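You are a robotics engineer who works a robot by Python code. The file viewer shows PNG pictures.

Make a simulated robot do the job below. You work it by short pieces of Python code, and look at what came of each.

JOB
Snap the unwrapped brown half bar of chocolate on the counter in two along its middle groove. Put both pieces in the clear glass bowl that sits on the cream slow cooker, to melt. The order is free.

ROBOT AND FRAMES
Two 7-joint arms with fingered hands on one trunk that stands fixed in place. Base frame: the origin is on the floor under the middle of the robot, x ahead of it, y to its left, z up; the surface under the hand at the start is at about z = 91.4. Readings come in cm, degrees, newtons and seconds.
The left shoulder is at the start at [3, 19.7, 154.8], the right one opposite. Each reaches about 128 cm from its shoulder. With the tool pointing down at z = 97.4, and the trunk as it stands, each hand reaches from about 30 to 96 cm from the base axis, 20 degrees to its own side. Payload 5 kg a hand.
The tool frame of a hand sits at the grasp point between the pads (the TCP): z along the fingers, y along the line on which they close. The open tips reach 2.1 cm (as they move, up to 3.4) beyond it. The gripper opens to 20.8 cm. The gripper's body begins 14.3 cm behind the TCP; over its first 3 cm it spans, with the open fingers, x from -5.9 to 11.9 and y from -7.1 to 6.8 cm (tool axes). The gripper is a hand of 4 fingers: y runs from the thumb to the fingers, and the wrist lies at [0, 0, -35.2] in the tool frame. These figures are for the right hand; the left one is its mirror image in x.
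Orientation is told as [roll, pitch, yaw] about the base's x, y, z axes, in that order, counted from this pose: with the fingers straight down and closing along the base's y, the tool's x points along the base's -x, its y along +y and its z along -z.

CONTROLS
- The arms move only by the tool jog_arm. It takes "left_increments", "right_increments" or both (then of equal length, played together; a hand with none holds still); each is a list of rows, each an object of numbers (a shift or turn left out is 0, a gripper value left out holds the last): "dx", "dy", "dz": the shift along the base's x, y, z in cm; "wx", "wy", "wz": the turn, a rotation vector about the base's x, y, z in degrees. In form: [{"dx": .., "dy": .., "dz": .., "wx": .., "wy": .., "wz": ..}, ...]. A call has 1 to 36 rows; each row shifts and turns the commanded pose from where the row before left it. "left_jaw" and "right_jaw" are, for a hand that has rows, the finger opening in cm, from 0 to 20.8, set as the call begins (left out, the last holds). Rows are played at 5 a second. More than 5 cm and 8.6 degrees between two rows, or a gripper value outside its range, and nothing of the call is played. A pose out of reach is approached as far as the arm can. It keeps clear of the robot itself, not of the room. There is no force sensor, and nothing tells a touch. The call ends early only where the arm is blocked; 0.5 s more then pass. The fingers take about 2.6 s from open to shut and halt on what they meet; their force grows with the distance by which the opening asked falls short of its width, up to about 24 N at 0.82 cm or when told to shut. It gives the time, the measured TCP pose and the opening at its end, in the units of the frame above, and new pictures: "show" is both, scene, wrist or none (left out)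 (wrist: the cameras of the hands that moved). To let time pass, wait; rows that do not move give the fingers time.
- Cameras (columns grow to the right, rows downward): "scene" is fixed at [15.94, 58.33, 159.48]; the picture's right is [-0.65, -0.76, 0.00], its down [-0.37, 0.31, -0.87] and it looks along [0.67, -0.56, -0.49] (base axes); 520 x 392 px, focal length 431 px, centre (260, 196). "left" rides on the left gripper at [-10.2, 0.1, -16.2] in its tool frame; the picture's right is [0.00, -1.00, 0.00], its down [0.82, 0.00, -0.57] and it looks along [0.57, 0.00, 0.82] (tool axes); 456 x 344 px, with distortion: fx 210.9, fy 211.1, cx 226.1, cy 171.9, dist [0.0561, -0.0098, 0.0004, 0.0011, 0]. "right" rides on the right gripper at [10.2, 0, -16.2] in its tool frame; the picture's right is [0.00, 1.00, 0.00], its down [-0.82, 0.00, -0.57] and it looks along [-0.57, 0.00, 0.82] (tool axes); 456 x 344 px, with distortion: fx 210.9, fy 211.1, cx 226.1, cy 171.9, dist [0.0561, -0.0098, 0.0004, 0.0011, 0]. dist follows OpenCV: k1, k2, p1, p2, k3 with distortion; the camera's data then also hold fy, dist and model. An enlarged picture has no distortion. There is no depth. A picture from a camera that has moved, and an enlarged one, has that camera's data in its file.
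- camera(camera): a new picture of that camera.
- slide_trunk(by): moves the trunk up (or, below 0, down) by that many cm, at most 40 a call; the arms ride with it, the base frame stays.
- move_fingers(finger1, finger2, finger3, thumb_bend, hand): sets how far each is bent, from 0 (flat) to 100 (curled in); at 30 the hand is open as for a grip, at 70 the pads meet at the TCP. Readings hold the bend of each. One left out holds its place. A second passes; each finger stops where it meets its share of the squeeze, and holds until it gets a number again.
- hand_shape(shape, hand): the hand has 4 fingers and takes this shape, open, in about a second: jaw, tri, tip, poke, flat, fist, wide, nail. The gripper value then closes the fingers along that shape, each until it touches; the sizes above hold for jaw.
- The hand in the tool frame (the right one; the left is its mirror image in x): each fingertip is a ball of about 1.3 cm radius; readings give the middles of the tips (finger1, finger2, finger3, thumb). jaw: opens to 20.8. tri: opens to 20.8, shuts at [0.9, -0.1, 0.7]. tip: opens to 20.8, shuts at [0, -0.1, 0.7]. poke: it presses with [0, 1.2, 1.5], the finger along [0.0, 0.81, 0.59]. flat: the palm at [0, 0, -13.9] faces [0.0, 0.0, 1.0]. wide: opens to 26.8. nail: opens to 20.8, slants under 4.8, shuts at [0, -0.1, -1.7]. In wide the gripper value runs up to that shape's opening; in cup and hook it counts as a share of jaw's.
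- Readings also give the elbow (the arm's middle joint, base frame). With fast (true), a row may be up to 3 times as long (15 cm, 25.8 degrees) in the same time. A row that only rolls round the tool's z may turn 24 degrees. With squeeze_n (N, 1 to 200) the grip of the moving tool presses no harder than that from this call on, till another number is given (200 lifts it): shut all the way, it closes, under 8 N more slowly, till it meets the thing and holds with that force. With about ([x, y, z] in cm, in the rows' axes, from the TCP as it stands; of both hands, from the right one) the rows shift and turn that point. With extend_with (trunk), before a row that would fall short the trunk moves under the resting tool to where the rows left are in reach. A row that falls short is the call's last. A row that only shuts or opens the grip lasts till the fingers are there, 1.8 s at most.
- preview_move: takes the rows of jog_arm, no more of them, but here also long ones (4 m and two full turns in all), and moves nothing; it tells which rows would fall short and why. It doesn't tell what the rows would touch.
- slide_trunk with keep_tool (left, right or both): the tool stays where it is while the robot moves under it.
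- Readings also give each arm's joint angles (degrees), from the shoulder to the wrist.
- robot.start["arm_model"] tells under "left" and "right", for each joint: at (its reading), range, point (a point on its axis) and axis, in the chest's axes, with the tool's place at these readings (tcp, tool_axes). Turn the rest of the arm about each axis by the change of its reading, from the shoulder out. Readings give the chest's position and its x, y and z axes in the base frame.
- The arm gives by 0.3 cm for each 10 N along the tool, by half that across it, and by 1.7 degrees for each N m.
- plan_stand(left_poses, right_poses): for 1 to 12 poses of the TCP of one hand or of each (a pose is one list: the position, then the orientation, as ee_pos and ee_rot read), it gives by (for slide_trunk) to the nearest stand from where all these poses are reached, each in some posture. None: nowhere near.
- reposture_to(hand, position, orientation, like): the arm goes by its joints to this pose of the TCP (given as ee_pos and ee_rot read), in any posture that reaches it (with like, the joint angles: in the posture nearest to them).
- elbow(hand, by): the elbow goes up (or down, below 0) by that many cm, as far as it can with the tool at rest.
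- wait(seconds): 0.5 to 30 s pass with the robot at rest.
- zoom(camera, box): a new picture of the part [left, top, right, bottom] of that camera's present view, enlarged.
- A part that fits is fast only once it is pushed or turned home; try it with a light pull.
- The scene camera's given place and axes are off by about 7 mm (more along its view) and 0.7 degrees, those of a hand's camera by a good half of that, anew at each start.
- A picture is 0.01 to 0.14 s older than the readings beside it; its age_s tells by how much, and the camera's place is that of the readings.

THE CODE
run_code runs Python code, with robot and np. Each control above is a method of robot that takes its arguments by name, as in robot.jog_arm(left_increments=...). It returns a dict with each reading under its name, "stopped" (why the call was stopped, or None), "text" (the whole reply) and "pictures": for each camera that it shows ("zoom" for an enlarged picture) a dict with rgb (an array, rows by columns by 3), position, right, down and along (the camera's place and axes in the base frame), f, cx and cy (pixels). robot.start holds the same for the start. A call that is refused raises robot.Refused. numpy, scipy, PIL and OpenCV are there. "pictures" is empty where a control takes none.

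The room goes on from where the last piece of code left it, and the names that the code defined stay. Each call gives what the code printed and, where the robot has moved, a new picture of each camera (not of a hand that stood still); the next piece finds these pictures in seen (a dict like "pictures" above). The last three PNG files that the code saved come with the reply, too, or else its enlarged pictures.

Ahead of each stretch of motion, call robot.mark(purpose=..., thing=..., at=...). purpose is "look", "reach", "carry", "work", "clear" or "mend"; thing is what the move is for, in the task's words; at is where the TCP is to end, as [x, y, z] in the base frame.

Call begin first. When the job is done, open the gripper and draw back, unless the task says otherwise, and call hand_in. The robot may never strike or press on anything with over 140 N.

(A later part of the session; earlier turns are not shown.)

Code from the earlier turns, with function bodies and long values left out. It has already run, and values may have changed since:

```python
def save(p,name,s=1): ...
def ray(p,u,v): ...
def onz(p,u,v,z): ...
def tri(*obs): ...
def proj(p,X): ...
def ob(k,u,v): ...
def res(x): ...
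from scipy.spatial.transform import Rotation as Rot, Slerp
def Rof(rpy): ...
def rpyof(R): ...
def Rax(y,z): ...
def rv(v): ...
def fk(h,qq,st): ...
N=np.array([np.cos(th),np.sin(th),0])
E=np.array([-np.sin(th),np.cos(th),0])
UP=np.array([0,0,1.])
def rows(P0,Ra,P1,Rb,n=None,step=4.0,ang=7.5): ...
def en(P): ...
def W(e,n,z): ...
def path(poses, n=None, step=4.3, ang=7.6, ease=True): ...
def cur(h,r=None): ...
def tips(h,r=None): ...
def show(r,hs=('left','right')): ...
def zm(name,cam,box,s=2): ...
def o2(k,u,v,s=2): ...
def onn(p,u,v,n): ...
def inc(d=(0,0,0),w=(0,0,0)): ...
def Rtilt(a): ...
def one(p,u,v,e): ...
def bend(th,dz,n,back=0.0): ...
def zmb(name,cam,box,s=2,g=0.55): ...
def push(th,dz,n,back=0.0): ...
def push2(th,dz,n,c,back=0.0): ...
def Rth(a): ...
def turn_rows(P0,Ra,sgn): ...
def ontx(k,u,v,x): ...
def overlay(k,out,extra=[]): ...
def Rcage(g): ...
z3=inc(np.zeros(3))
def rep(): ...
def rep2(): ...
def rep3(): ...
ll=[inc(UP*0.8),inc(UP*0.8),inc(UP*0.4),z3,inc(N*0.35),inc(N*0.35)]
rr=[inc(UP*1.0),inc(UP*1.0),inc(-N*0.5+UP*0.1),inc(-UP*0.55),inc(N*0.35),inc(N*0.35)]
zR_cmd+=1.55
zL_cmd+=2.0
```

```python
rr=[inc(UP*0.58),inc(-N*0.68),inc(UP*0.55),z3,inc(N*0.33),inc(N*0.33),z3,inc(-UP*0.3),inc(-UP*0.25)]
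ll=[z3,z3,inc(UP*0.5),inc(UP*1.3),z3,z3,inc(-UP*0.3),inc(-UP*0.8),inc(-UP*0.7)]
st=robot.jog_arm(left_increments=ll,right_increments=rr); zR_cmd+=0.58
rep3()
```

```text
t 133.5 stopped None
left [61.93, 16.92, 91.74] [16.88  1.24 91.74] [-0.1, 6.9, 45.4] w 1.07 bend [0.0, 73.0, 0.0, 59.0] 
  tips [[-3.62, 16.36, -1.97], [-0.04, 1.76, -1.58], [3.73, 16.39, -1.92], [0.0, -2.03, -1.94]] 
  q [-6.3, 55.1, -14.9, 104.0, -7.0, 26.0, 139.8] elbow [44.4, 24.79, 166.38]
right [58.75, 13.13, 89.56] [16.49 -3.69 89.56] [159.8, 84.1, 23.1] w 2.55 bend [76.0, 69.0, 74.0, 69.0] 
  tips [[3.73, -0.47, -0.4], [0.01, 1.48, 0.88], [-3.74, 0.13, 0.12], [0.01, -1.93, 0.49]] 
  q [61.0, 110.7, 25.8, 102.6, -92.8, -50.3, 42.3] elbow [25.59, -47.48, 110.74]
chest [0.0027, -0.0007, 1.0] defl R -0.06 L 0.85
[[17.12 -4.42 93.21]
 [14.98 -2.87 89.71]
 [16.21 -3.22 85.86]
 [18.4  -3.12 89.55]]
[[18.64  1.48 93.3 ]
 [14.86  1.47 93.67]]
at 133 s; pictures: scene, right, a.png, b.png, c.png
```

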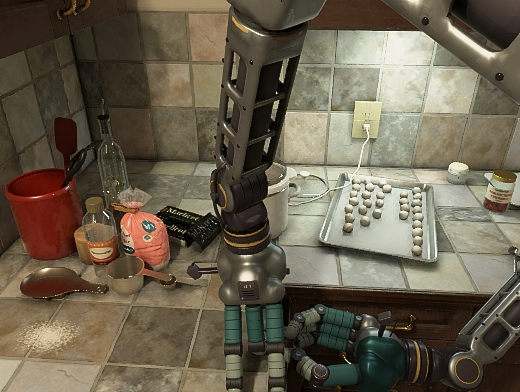

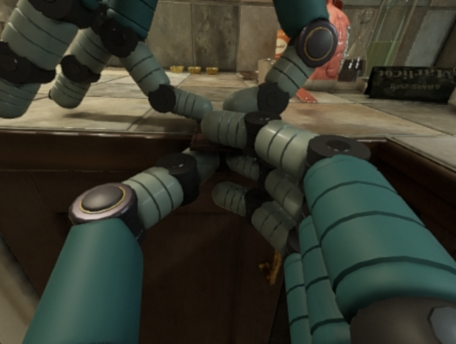

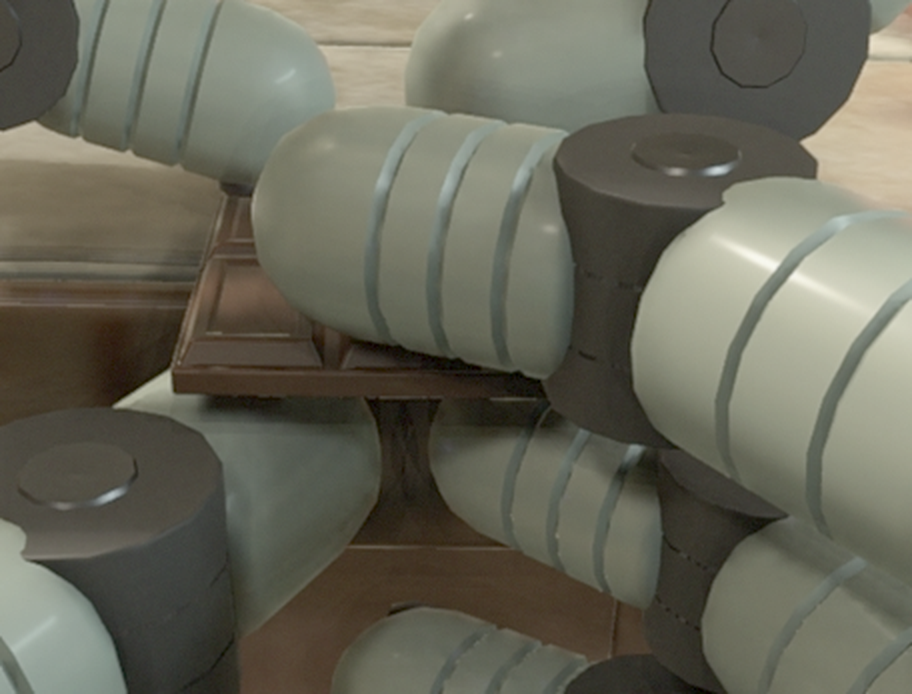

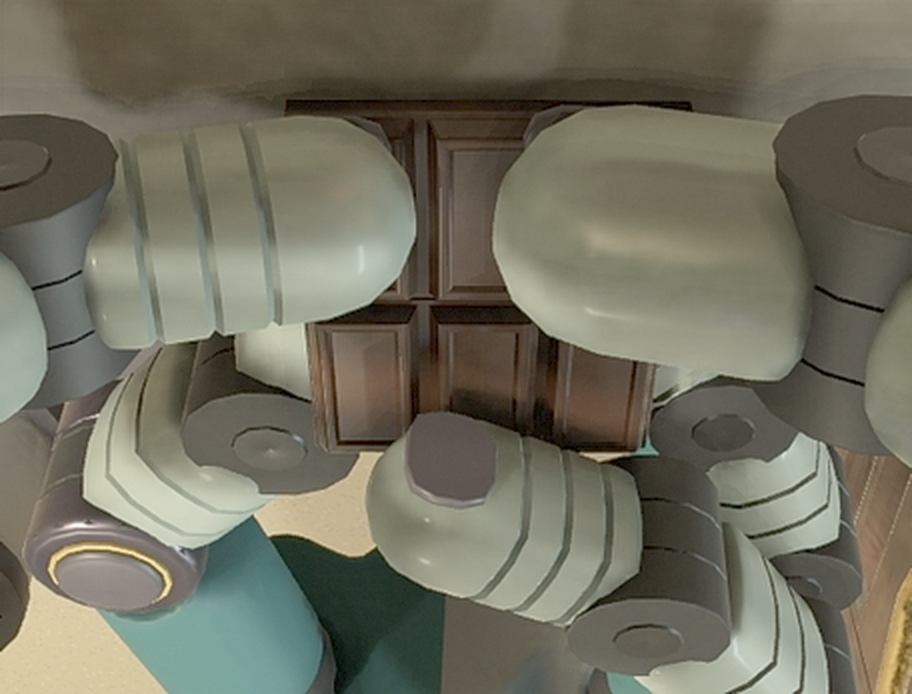

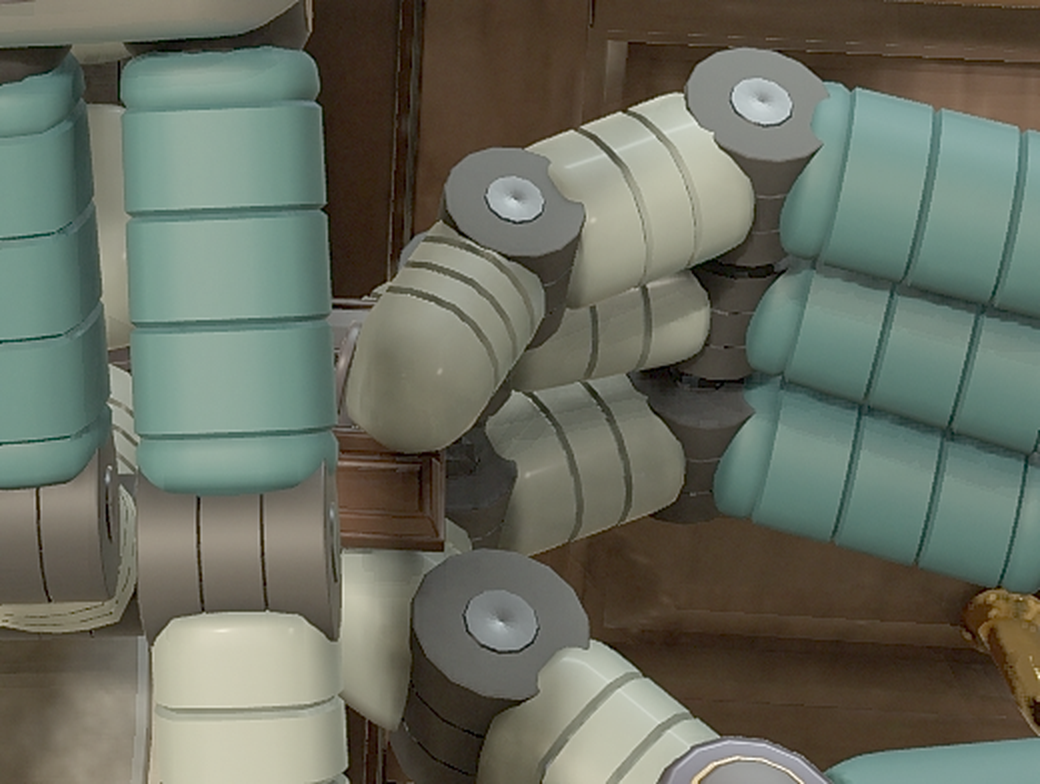

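```python
rr=[inc(UP*0.3),inc(UP*0.3),z3,inc(N*0.2),inc(N*0.2),z3,inc(-UP*0.3),inc(-UP*0.3)]
ll=[inc(UP*1.0),inc(UP*1.4),z3,inc(N*0.05-E*0.2),inc(N*0.05-E*0.2),inc(-UP*0.6),inc(-UP*1.0),inc(-UP*0.8)]
st=robot.jog_arm(left_increments=ll,right_increments=rr)
rep3()
```

```text
t 135.6 stopped None
left [62.28, 16.8, 91.74] [16.55  1.4  91.74] [0.0, 6.8, 45.5] w 1.05 bend [0.0, 73.0, 0.0, 59.0] 
  tips [[-3.62, 16.36, -1.97], [-0.01, 1.73, -1.57], [3.73, 16.39, -1.92], [0.0, -2.03, -1.94]] 
  q [-6.6, 55.4, -15.2, 103.5, -6.1, 26.3, 139.2] elbow [44.58, 24.23, 166.35]
right [59.2, 13.09, 89.85] [16.15 -3.4  89.85] [160.4, 84.1, 24.0] w 2.71 bend [76.0, 70.0, 74.0, 65.0] 
  tips [[3.73, -0.47, -0.4], [0.02, 1.34, 0.72], [-3.74, 0.13, 0.12], [0.0, -2.35, 0.33]] 
  q [60.5, 110.5, 26.0, 102.4, -92.8, -50.3, 42.9] elbow [26.21, -47.11, 110.85]
chest [0.0027, -0.0009, 1.0] defl R 0.23 L 0.85
[[16.77 -4.14 93.51]
 [14.79 -2.73 89.99]
 [15.87 -2.93 86.15]
 [18.48 -2.99 89.8 ]]
[[18.28  1.6  93.3 ]
 [14.52  1.63 93.67]]
at 136 s; pictures: scene, right, left, a.png, b.png, c.png
```

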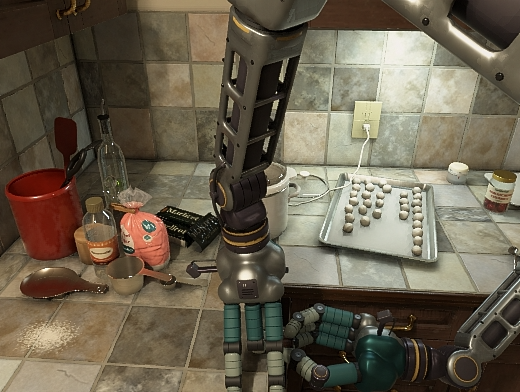

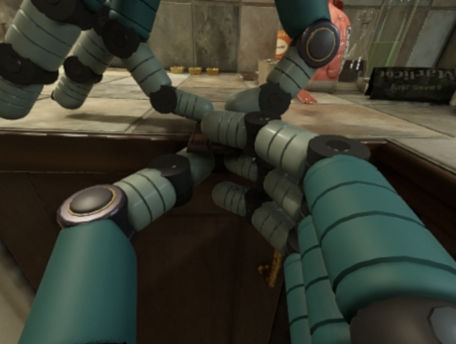

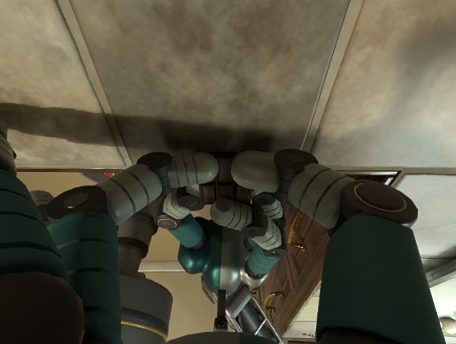

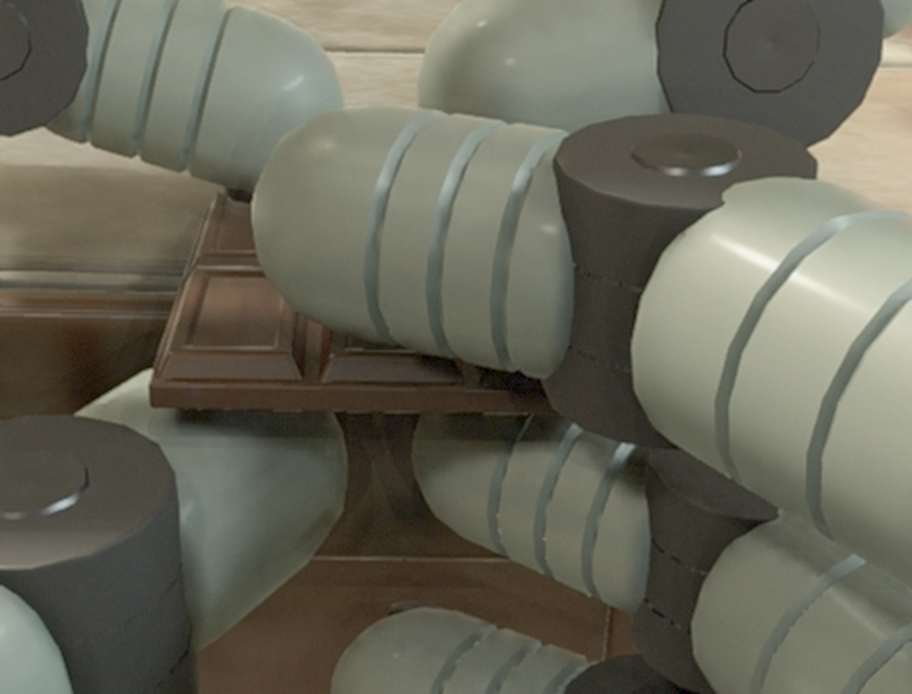

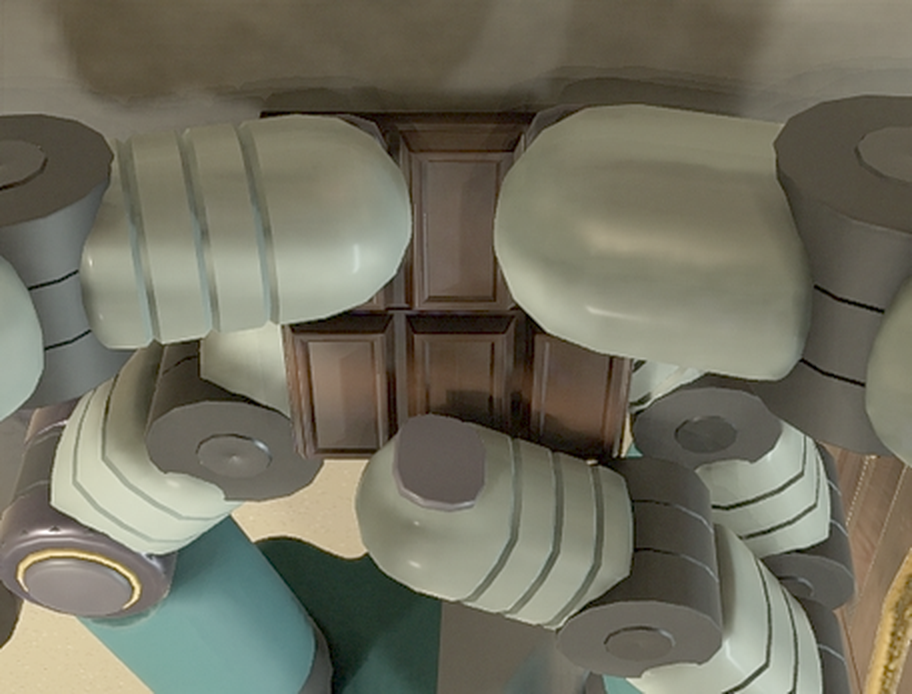

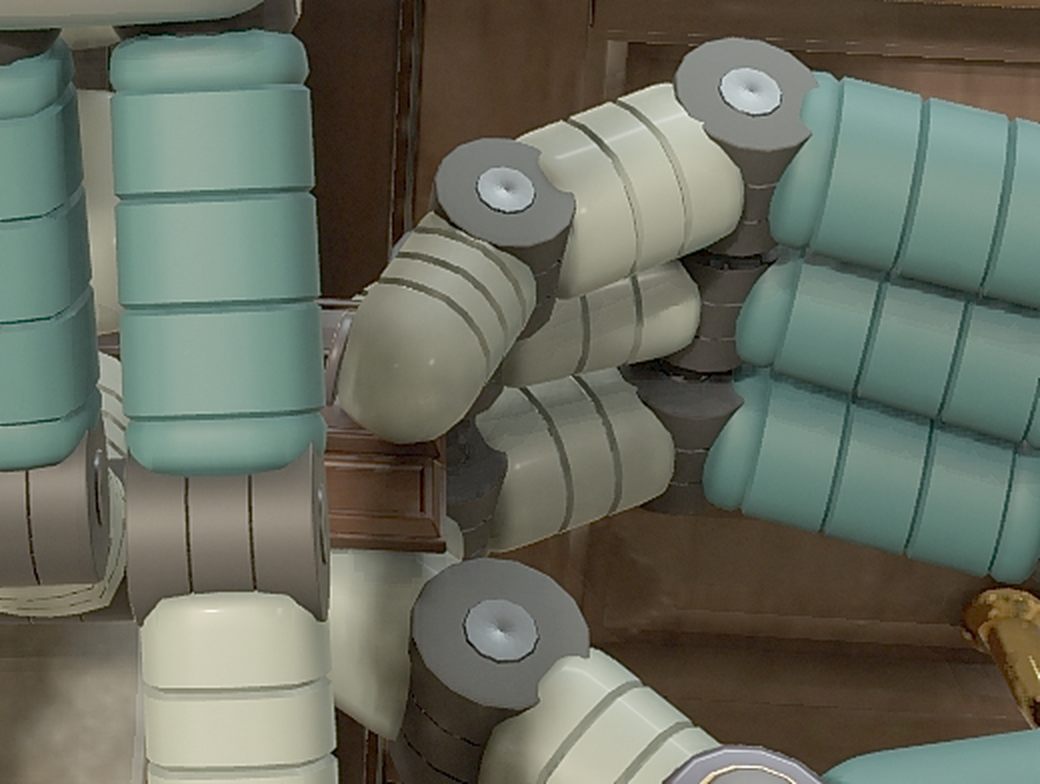

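```python
robot.mark(purpose='work',thing='half bar of chocolate',at=[float(x) for x in W(16.3,-3.75,88.9)])
ll=[inc(-N*0.25),inc(-UP*0.45-N*0.03),inc(-UP*0.45-N*0.03),inc(-UP*0.45-N*0.03),inc(-UP*0.35-N*0.03),inc(-UP*0.25),inc(-UP*0.15),z3,z3]
rr=[inc(-N*0.38),inc(-UP*0.5)]+[inc(-UP*d-E*0.04) for d in (0.5,0.5,0.45,0.4,0.3,0.25,0.2)]
st=robot.jog_arm(left_increments=ll,right_increments=rr); zR_cmd-=3.1; zL_cmd-=2.1
rep3()
```

```text
t 137.9 stopped None
left [62.19, 16.55, 91.85] [16.44  1.16 91.85] [-0.3, 6.0, 45.4] w 1.24 bend [0.0, 73.0, 0.0, 59.0] 
  tips [[-3.62, 16.36, -1.97], [0.11, 1.8, -1.67], [3.73, 16.39, -1.92], [0.02, -1.92, -2.0]] 
  q [-6.9, 55.7, -15.1, 103.2, -7.3, 25.9, 140.6] elbow [44.82, 23.96, 166.03]
right [59.09, 13.1, 88.8] [16.23 -3.47 88.8 ] [164.4, 83.1, 27.7] w 2.59 bend [77.0, 69.0, 74.0, 67.0] 
  tips [[3.71, -0.59, -0.66], [0.05, 1.45, 0.8], [-3.74, 0.13, 0.12], [0.04, -1.94, 0.37]] 
  q [60.3, 112.0, 25.7, 99.4, -94.8, -51.4, 45.3] elbow [26.06, -46.48, 109.68]
chest [-0.0027, -0.0015, 1.0] defl R 2.28 L 3.06
[[16.98 -4.53 92.39]
 [14.76 -2.74 88.99]
 [15.96 -2.93 85.11]
 [18.16 -3.03 88.82]]
[[18.25  1.23 93.51]
 [14.53  1.35 93.85]]
at 138 s; pictures: scene, right, a.png, b.png, c.png
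```

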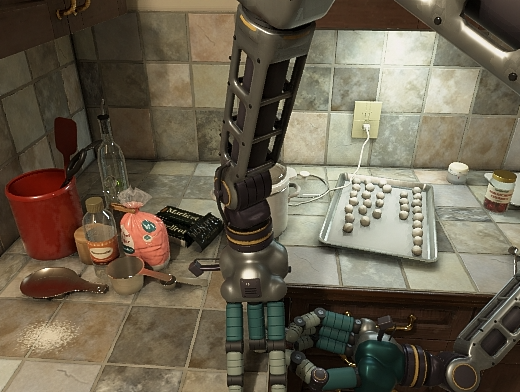

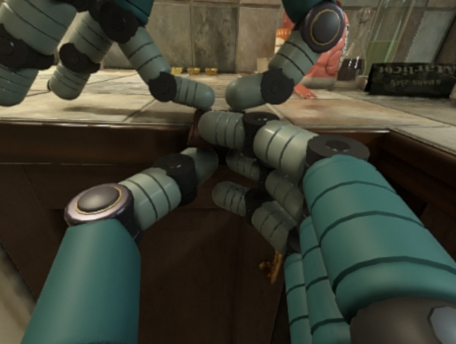

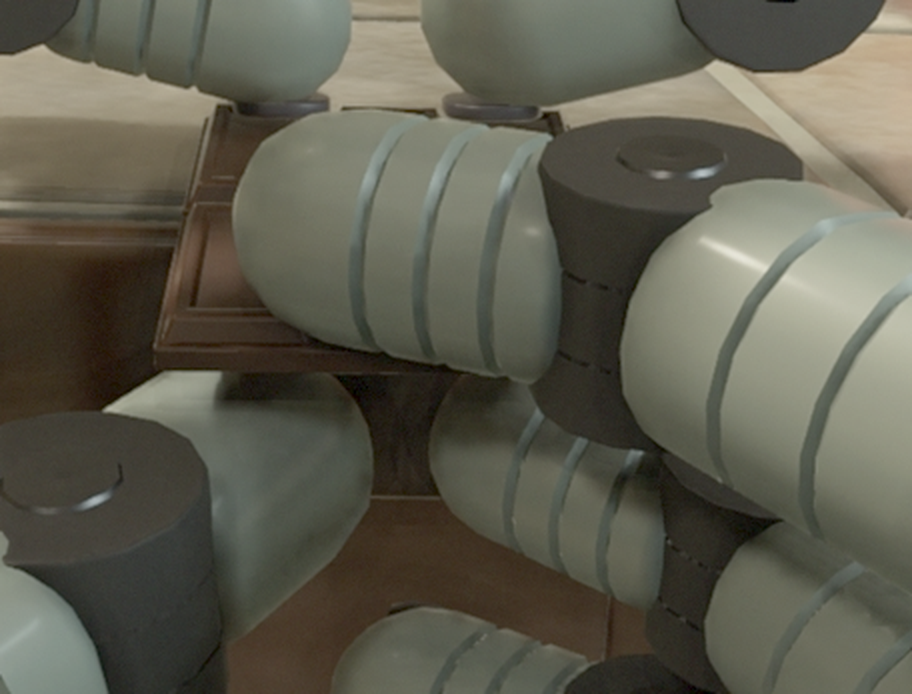

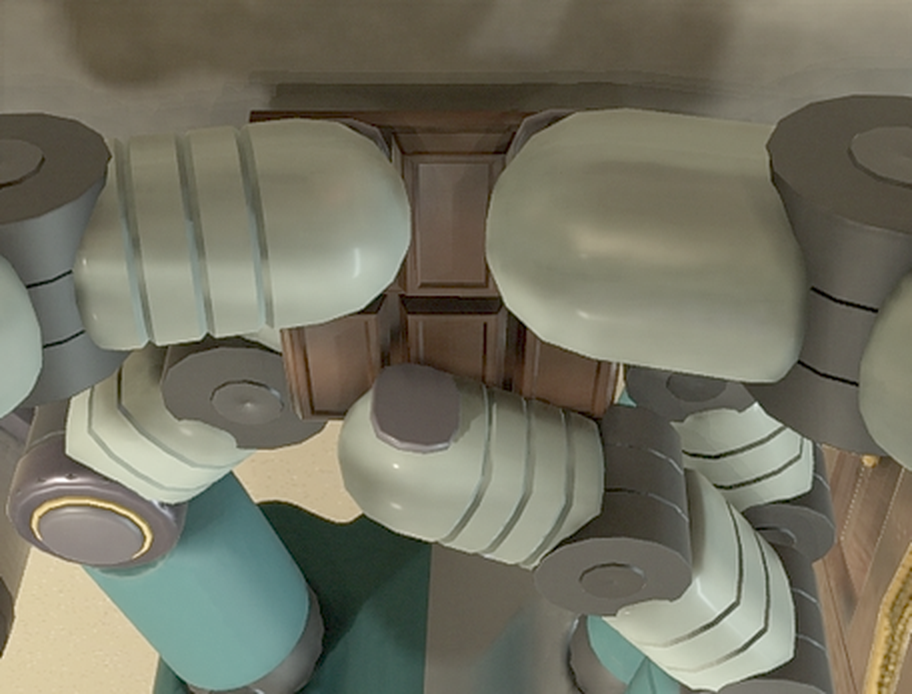

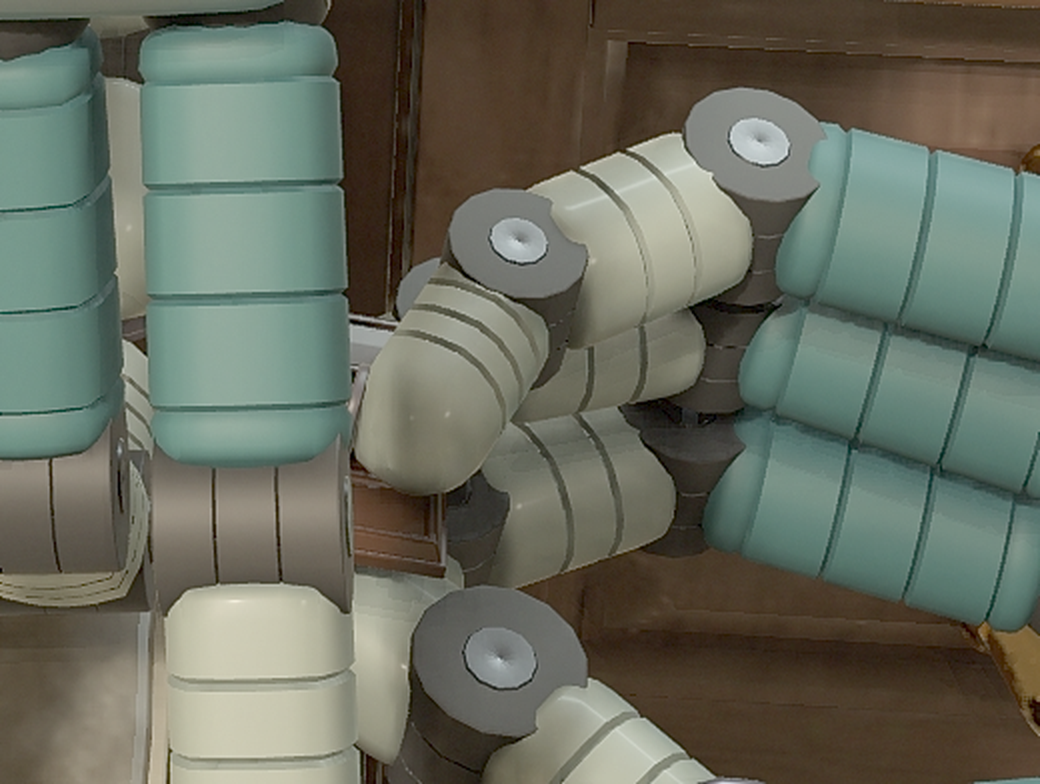

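```python
robot.mark(purpose='mend',thing='half bar of chocolate',at=[float(x) for x in W(16.2,-3.65,89.7)])
rr=[inc(UP*1.2+E*0.15),inc(UP*1.2+E*0.15),inc(UP*0.75),inc(-N*0.5),inc(UP*0.55),z3,inc(N*0.35),inc(N*0.35),z3,inc(-UP*0.3),inc(-UP*0.25)]
ll=[inc(UP*0.8),inc(UP*0.7),inc(UP*0.6),z3,inc(UP*1.0),inc(UP*1.4),inc(N*0.35),inc(N*0.3),inc(-UP*0.6),inc(-UP*1.0),inc(-UP*0.8)]
st=robot.jog_arm(left_increments=ll,right_increments=rr); zR_cmd+=3.15; zL_cmd+=2.1
rep3()
```

```text
t 140.6 stopped None
left [62.63, 16.97, 91.79] [16.42  1.77 91.79] [0.0, 6.9, 45.3] w 1.18 bend [0.0, 73.0, 0.0, 59.0] 
  tips [[-3.62, 16.36, -1.97], [0.03, 1.74, -1.63], [3.73, 16.39, -1.92], [-0.02, -2.12, -1.76]] 
  q [-6.0, 55.2, -14.6, 103.1, -7.2, 26.8, 139.9] elbow [44.57, 24.82, 165.69]
right [58.98, 13.12, 89.88] [16.32 -3.53 89.88] [160.8, 84.1, 24.5] w 2.61 bend [76.0, 69.0, 74.0, 69.0] 
  tips [[3.62, -0.39, -0.38], [0.03, 1.55, 0.8], [-3.74, 0.13, 0.12], [-0.04, -1.96, 0.54]] 
  q [60.7, 110.2, 25.8, 103.0, -92.5, -50.4, 42.5] elbow [26.08, -47.64, 110.53]
chest [0.0025, -0.0008, 1.0] defl R 0.21 L 0.9
[[16.86 -4.25 93.43]
 [14.75 -2.79 90.04]
 [16.05 -3.06 86.18]
 [18.26 -2.93 89.83]]
[[18.16  1.94 93.41]
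 [14.3   1.99 93.53]]
at 141 s; pictures: scene, right, left, a.png, b.png, c.png
```

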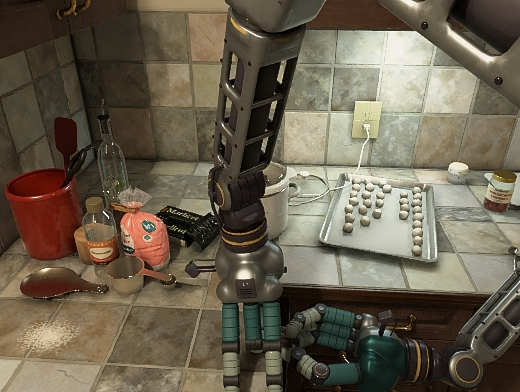

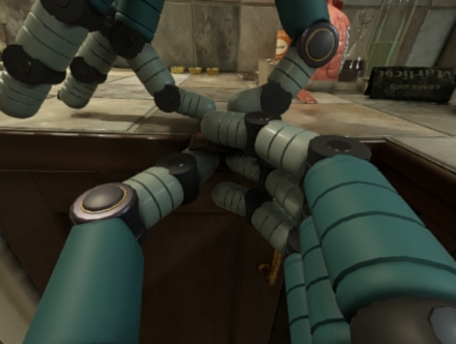

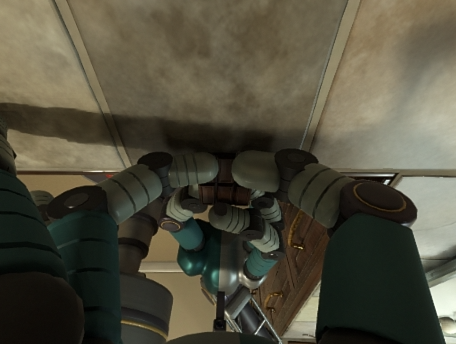

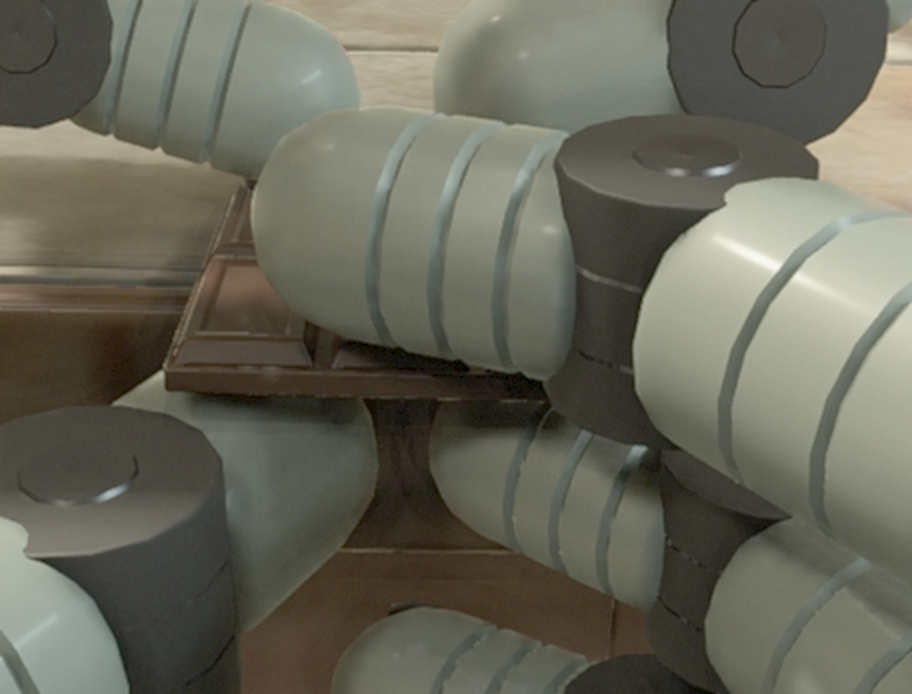

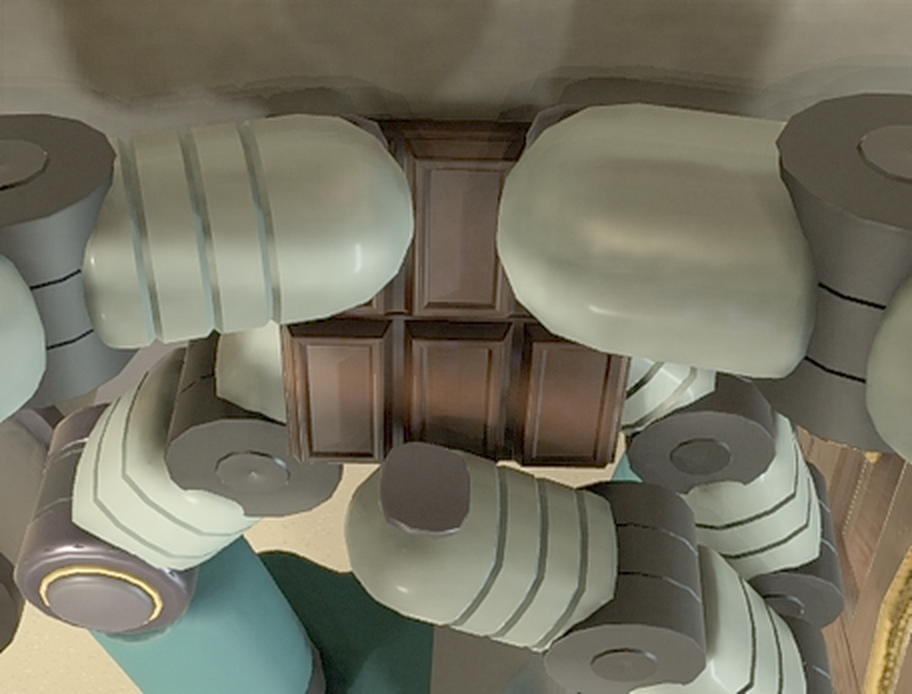

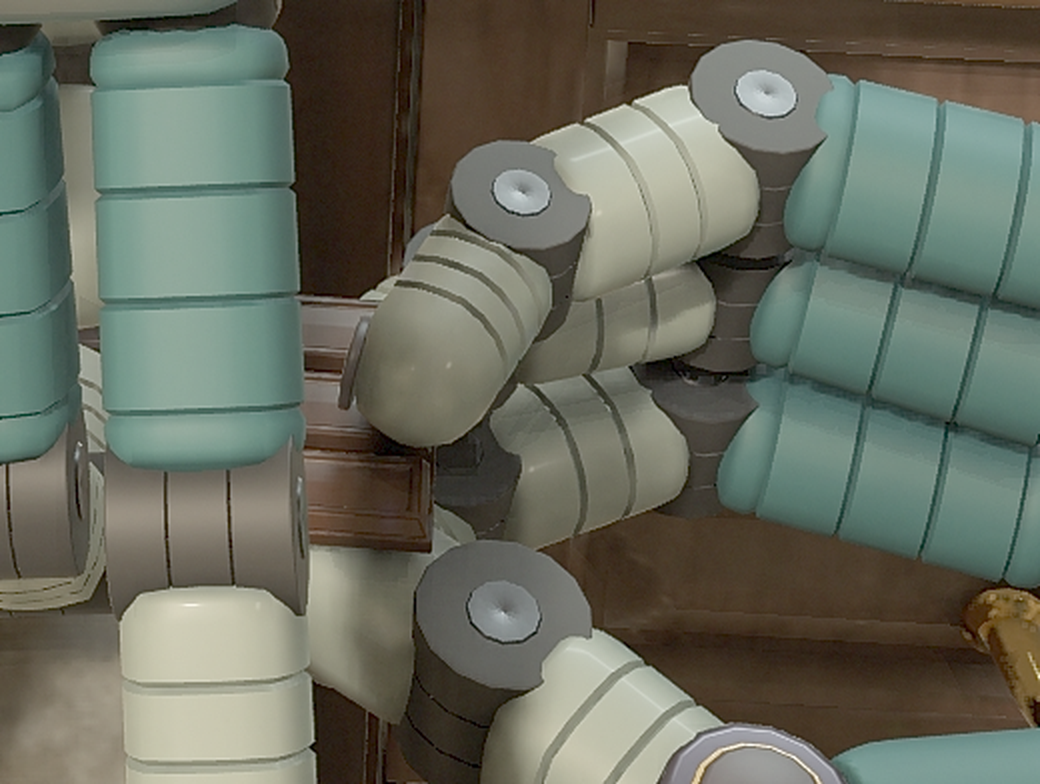

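```python
st=robot.move_fingers(finger1=73.5,hand='right')
robot.mark(purpose='work',thing='half bar of chocolate',at=[float(x) for x in W(16.4,-3.7,88.8)])
ll=[inc(-N*0.35),inc(-UP*0.5-N*0.03),inc(-UP*0.5-N*0.03),inc(-UP*0.45-N*0.03),inc(-UP*0.3-N*0.03),inc(-UP*0.2)]
rr=[inc(-N*0.2+E*0.2),inc(-UP*0.55),inc(-UP*0.55-N*0.04),inc(-UP*0.5-N*0.04),inc(-UP*0.45-N*0.04),inc(-UP*0.35-N*0.04)]
st=robot.jog_arm(left_increments=ll,right_increments=rr); zR_cmd-=2.4; zL_cmd-=1.95
rep3()
```

```text
t 143.6 stopped None
left [62.55, 16.68, 91.42] [16.27  1.51 91.42] [-0.4, 6.3, 45.3] w 1.49 bend [0.0, 73.0, 0.0, 59.0] 
  tips [[-3.62, 16.36, -1.97], [0.05, 1.8, -1.85], [3.73, 16.39, -1.92], [0.01, -2.01, -2.04]] 
  q [-6.3, 55.8, -14.8, 102.8, -6.9, 26.1, 139.8] elbow [44.9, 24.33, 165.5]
right [58.86, 13.14, 89.12] [16.42 -3.6  89.12] [156.8, 82.8, 19.5] w 3.23 bend [73.0, 69.0, 74.0, 65.0] 
  tips [[3.7, 0.33, 0.1], [0.03, 1.47, 0.97], [-3.74, 0.13, 0.12], [-0.07, -2.5, 0.46]] 
  q [60.2, 111.7, 25.4, 100.6, -93.7, -52.0, 42.8] elbow [26.06, -46.32, 109.94]
chest [-0.0011, -0.0012, 1.0] defl R 1.85 L 2.48
[[16.29 -3.94 92.82]
 [14.91 -2.72 89.33]
 [16.08 -3.07 85.43]
 [18.89 -3.01 88.98]]
[[18.08  1.67 93.25]
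 [14.28  1.72 93.46]]
at 144 s; pictures: scene, right, left, a.png, b.png, c.png
```

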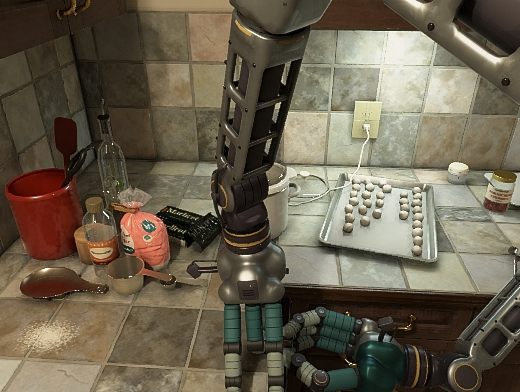

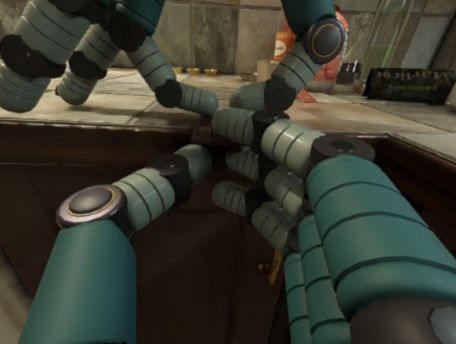

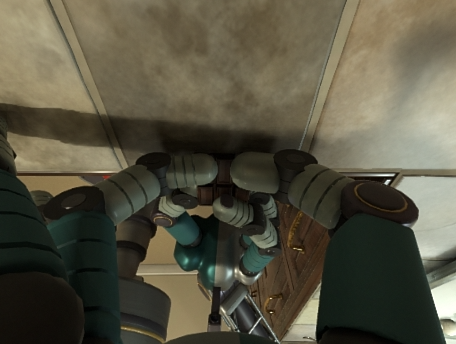

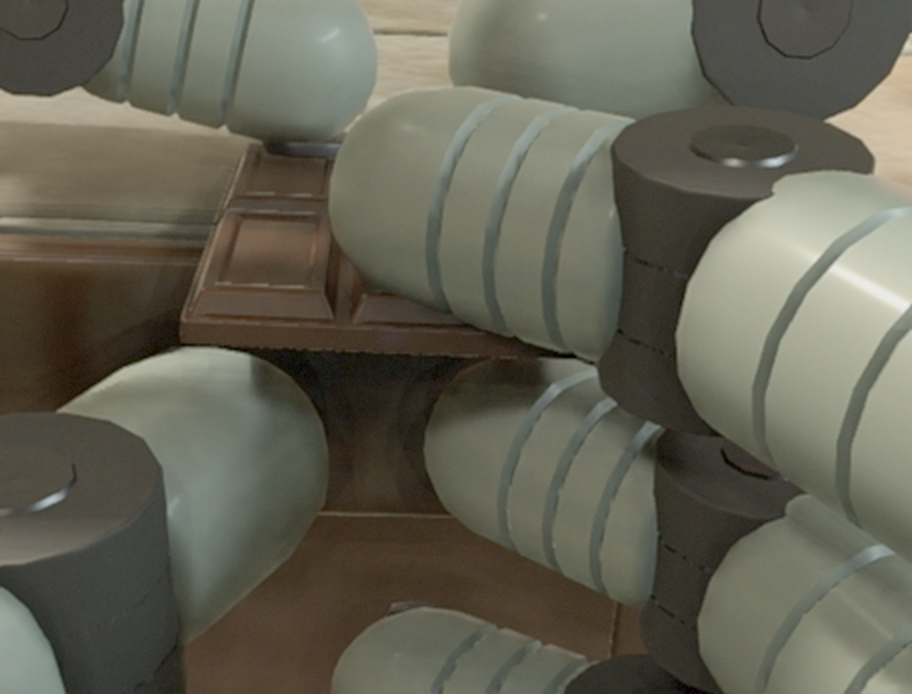

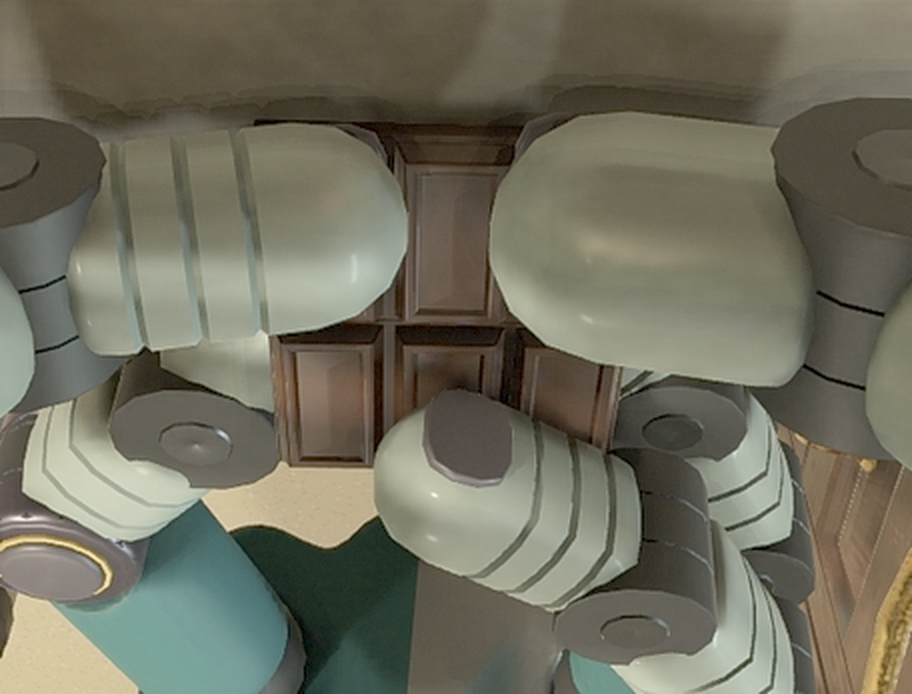

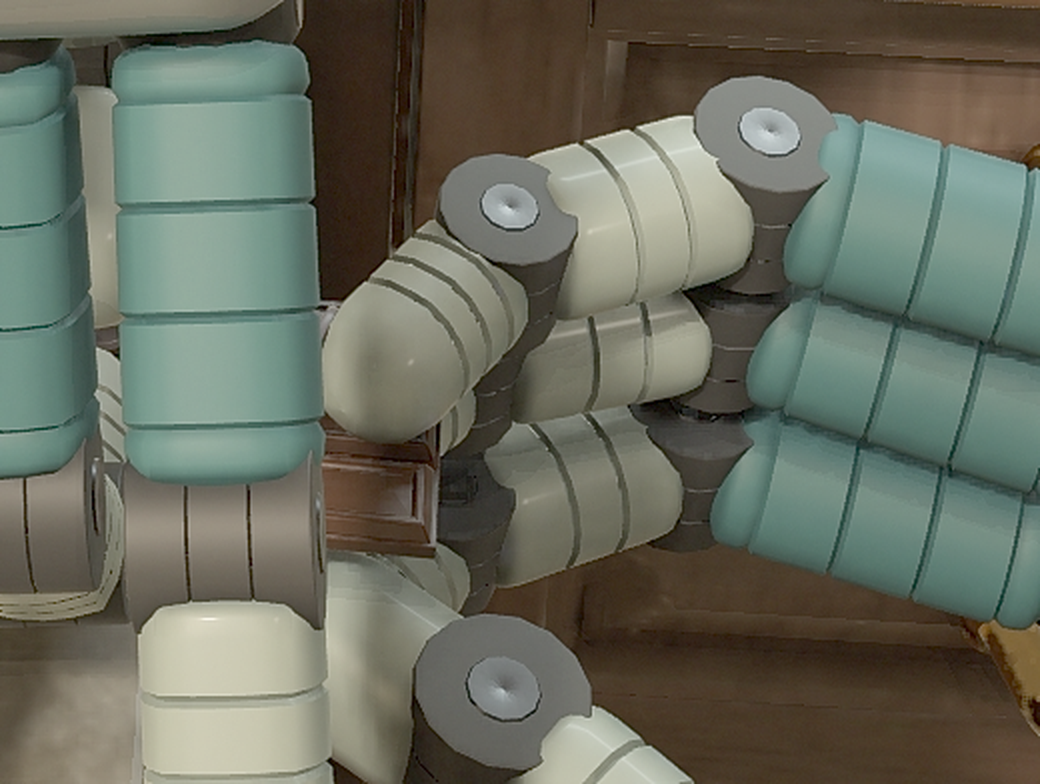

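```python
ll=[inc(-UP*0.15),inc(-UP*1.0-N*0.08),z3,inc(UP*1.15+N*0.08)]
rr=[inc(-UP*0.55-N*0.05-E*0.05),inc(-UP*1.15-N*0.1-E*0.1),z3,inc(UP*1.7+N*0.05+E*0.15)]
st=robot.jog_arm(left_increments=ll,right_increments=rr)
rep3()
```

```text
t 144.6 stopped stopped in row 3 (left hand): the arm was blocked; the commanded pose is now the measured one
left [63.1, 16.83, 92.08] [15.98  2.   92.08] [-0.4, 6.4, 45.3] w 0.27 bend [0.0, 72.0, 0.0, 60.0] 
  tips [[-3.62, 16.36, -1.97], [0.02, 1.69, -1.13], [3.73, 16.39, -1.92], [0.01, -2.29, -1.47]] 
  q [-6.6, 55.1, -15.2, 102.9, -6.3, 26.7, 139.2] elbow [44.55, 24.24, 166.35]
right [58.95, 13.12, 89.24] [16.34 -3.56 89.24] [151.7, 82.4, 15.5] w 2.72 bend [74.0, 69.0, 74.0, 67.0] 
  tips [[3.8, 0.06, 0.11], [0.01, 1.44, 0.82], [-3.74, 0.13, 0.12], [0.05, -1.84, 0.37]] 
  q [60.0, 110.9, 25.4, 100.9, -94.6, -51.7, 43.2] elbow [26.39, -46.85, 110.47]
chest [0.0025, -0.001, 1.0] defl R 1.97 L 3.14
[[16.53 -3.88 93.02]
 [14.89 -2.79 89.44]
 [15.96 -3.01 85.55]
 [18.17 -3.13 89.22]]
[[17.68  2.11 93.19]
 [13.7   2.15 93.56]]
at 145 s; pictures: scene, right, left, a.png, b.png, c.png
```

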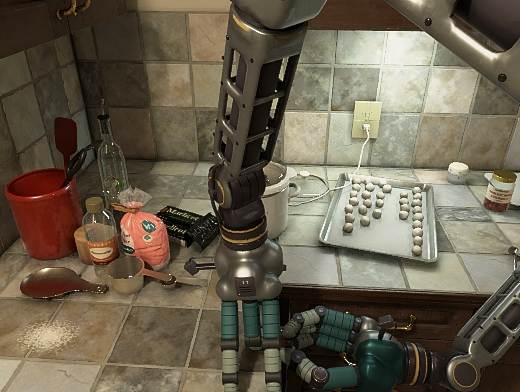

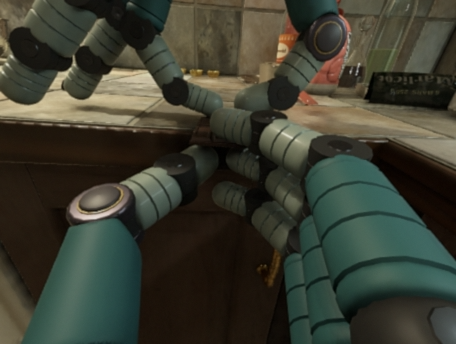

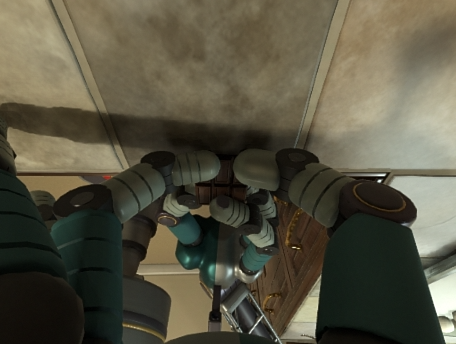

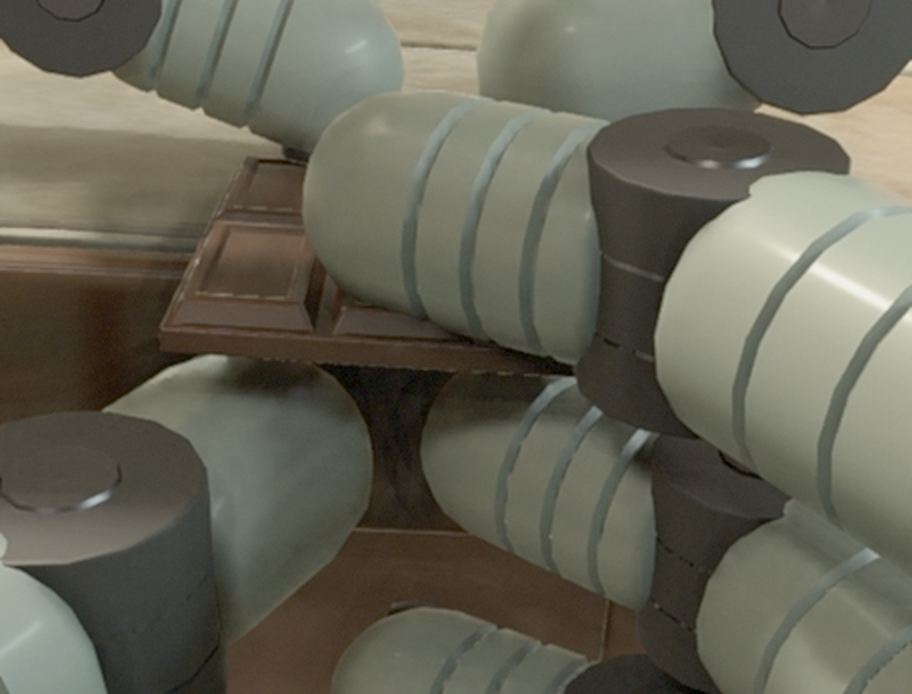

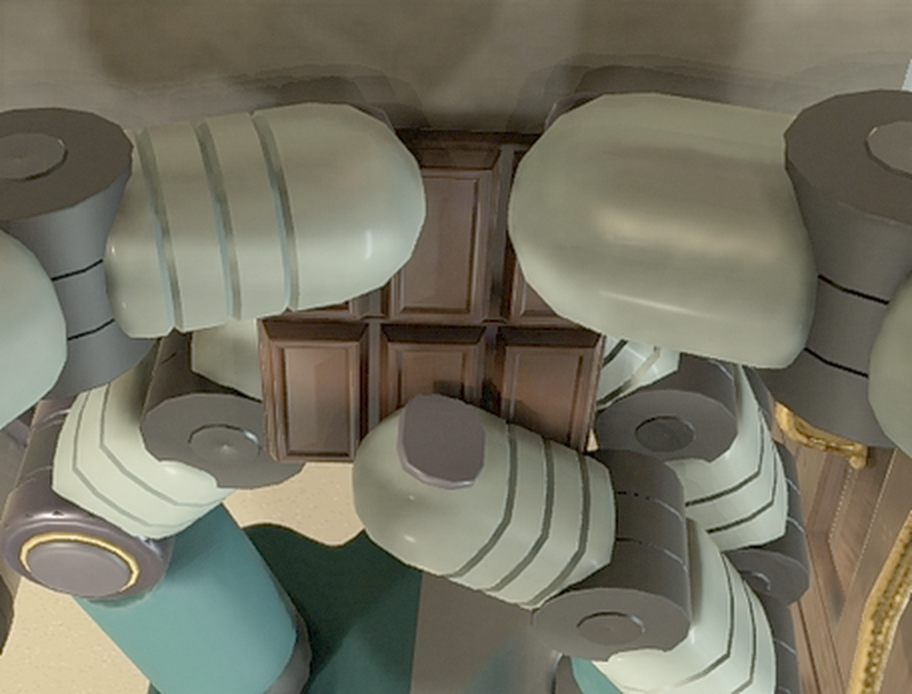

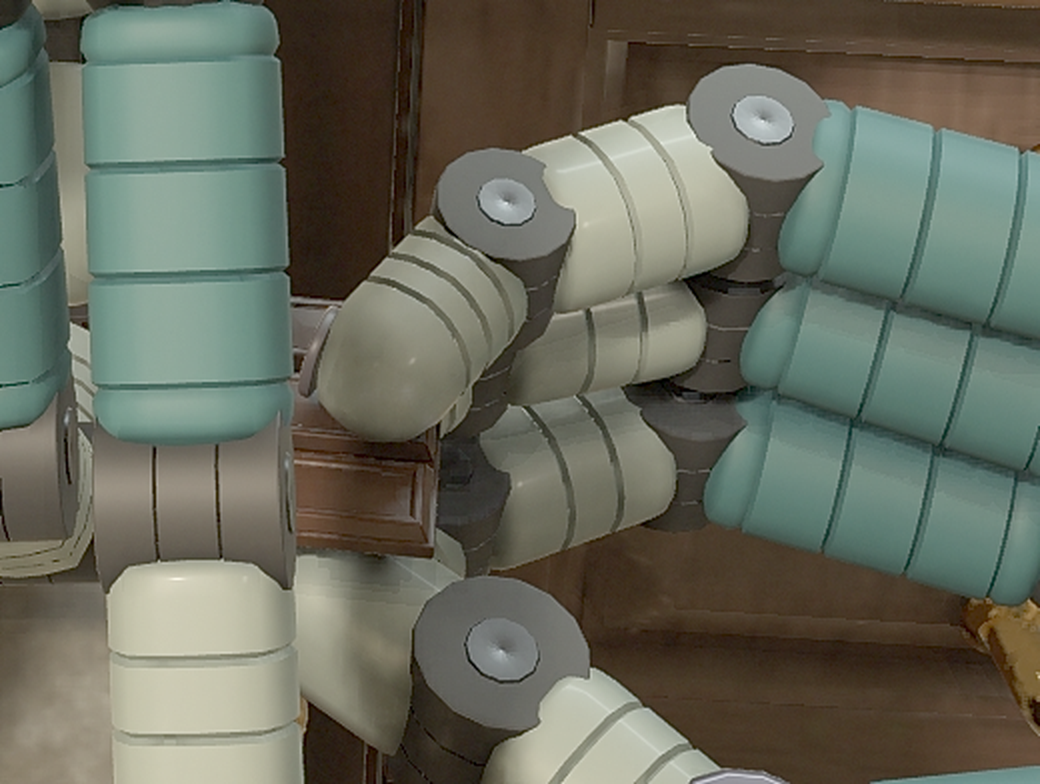

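```python
PL,RL=cur('left')
wl=Rot.from_matrix(Rof([0,0,45.0])@RL.T).as_rotvec(degrees=True); print(wl)
robot.mark(purpose='mend',thing='half bar of chocolate',at=[float(x) for x in W(16.2,1.05,92.6)])
dh=W(16.25,1.05,0)-W(*en(PL)[:2],0)
ll=[inc(UP*0.9),inc(UP*0.6+dh*0.4,wl*0.4),inc(dh*0.4,wl*0.4),inc(dh*0.2-UP*0.3,wl*0.2)]
rr=[inc(UP*0.45),inc(UP*0.35),z3,z3]
st=robot.jog_arm(left_increments=ll,right_increments=rr,left_jaw=4.9); zL_cmd=92.65; zR_cmd=89.75
rep3()
```

```text
[ 4.82 -4.23 -0.32]
t 146.2 stopped None
left [62.05, 16.41, 92.21] [16.44  0.96 92.21] [-0.2, -0.2, 45.3] w 5.0 bend [0.0, 65.0, 0.0, 49.0] 
  tips [[-3.62, 16.36, -1.97], [-0.04, 3.78, -1.43], [3.73, 16.39, -1.92], [0.0, -3.98, -1.67]] 
  q [-15.5, 55.1, -21.7, 109.4, -7.4, 18.1, 144.7] elbow [43.18, 18.88, 168.55]
right [58.69, 13.41, 89.44] [16.73 -3.53 89.44] [154.3, 82.6, 18.4] w 2.94 bend [73.0, 69.0, 74.0, 68.0] 
  tips [[3.78, 0.43, 0.29], [-0.05, 1.56, 0.82], [-3.74, 0.13, 0.12], [0.05, -1.99, 0.55]] 
  q [60.1, 110.8, 25.1, 101.4, -94.6, -51.7, 43.3] elbow [26.23, -47.05, 110.72]
chest [0.0032, -0.0005, 1.0] defl R -0.31 L -0.44
[[16.52 -3.69 93.25]
 [15.16 -2.75 89.57]
 [16.38 -2.99 85.75]
 [18.71 -2.94 89.44]]
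[[20.22  1.01 93.63]
 [12.47  0.94 93.89]]
at 146 s; pictures: scene, right, left, a.png, b.png, c.png
```

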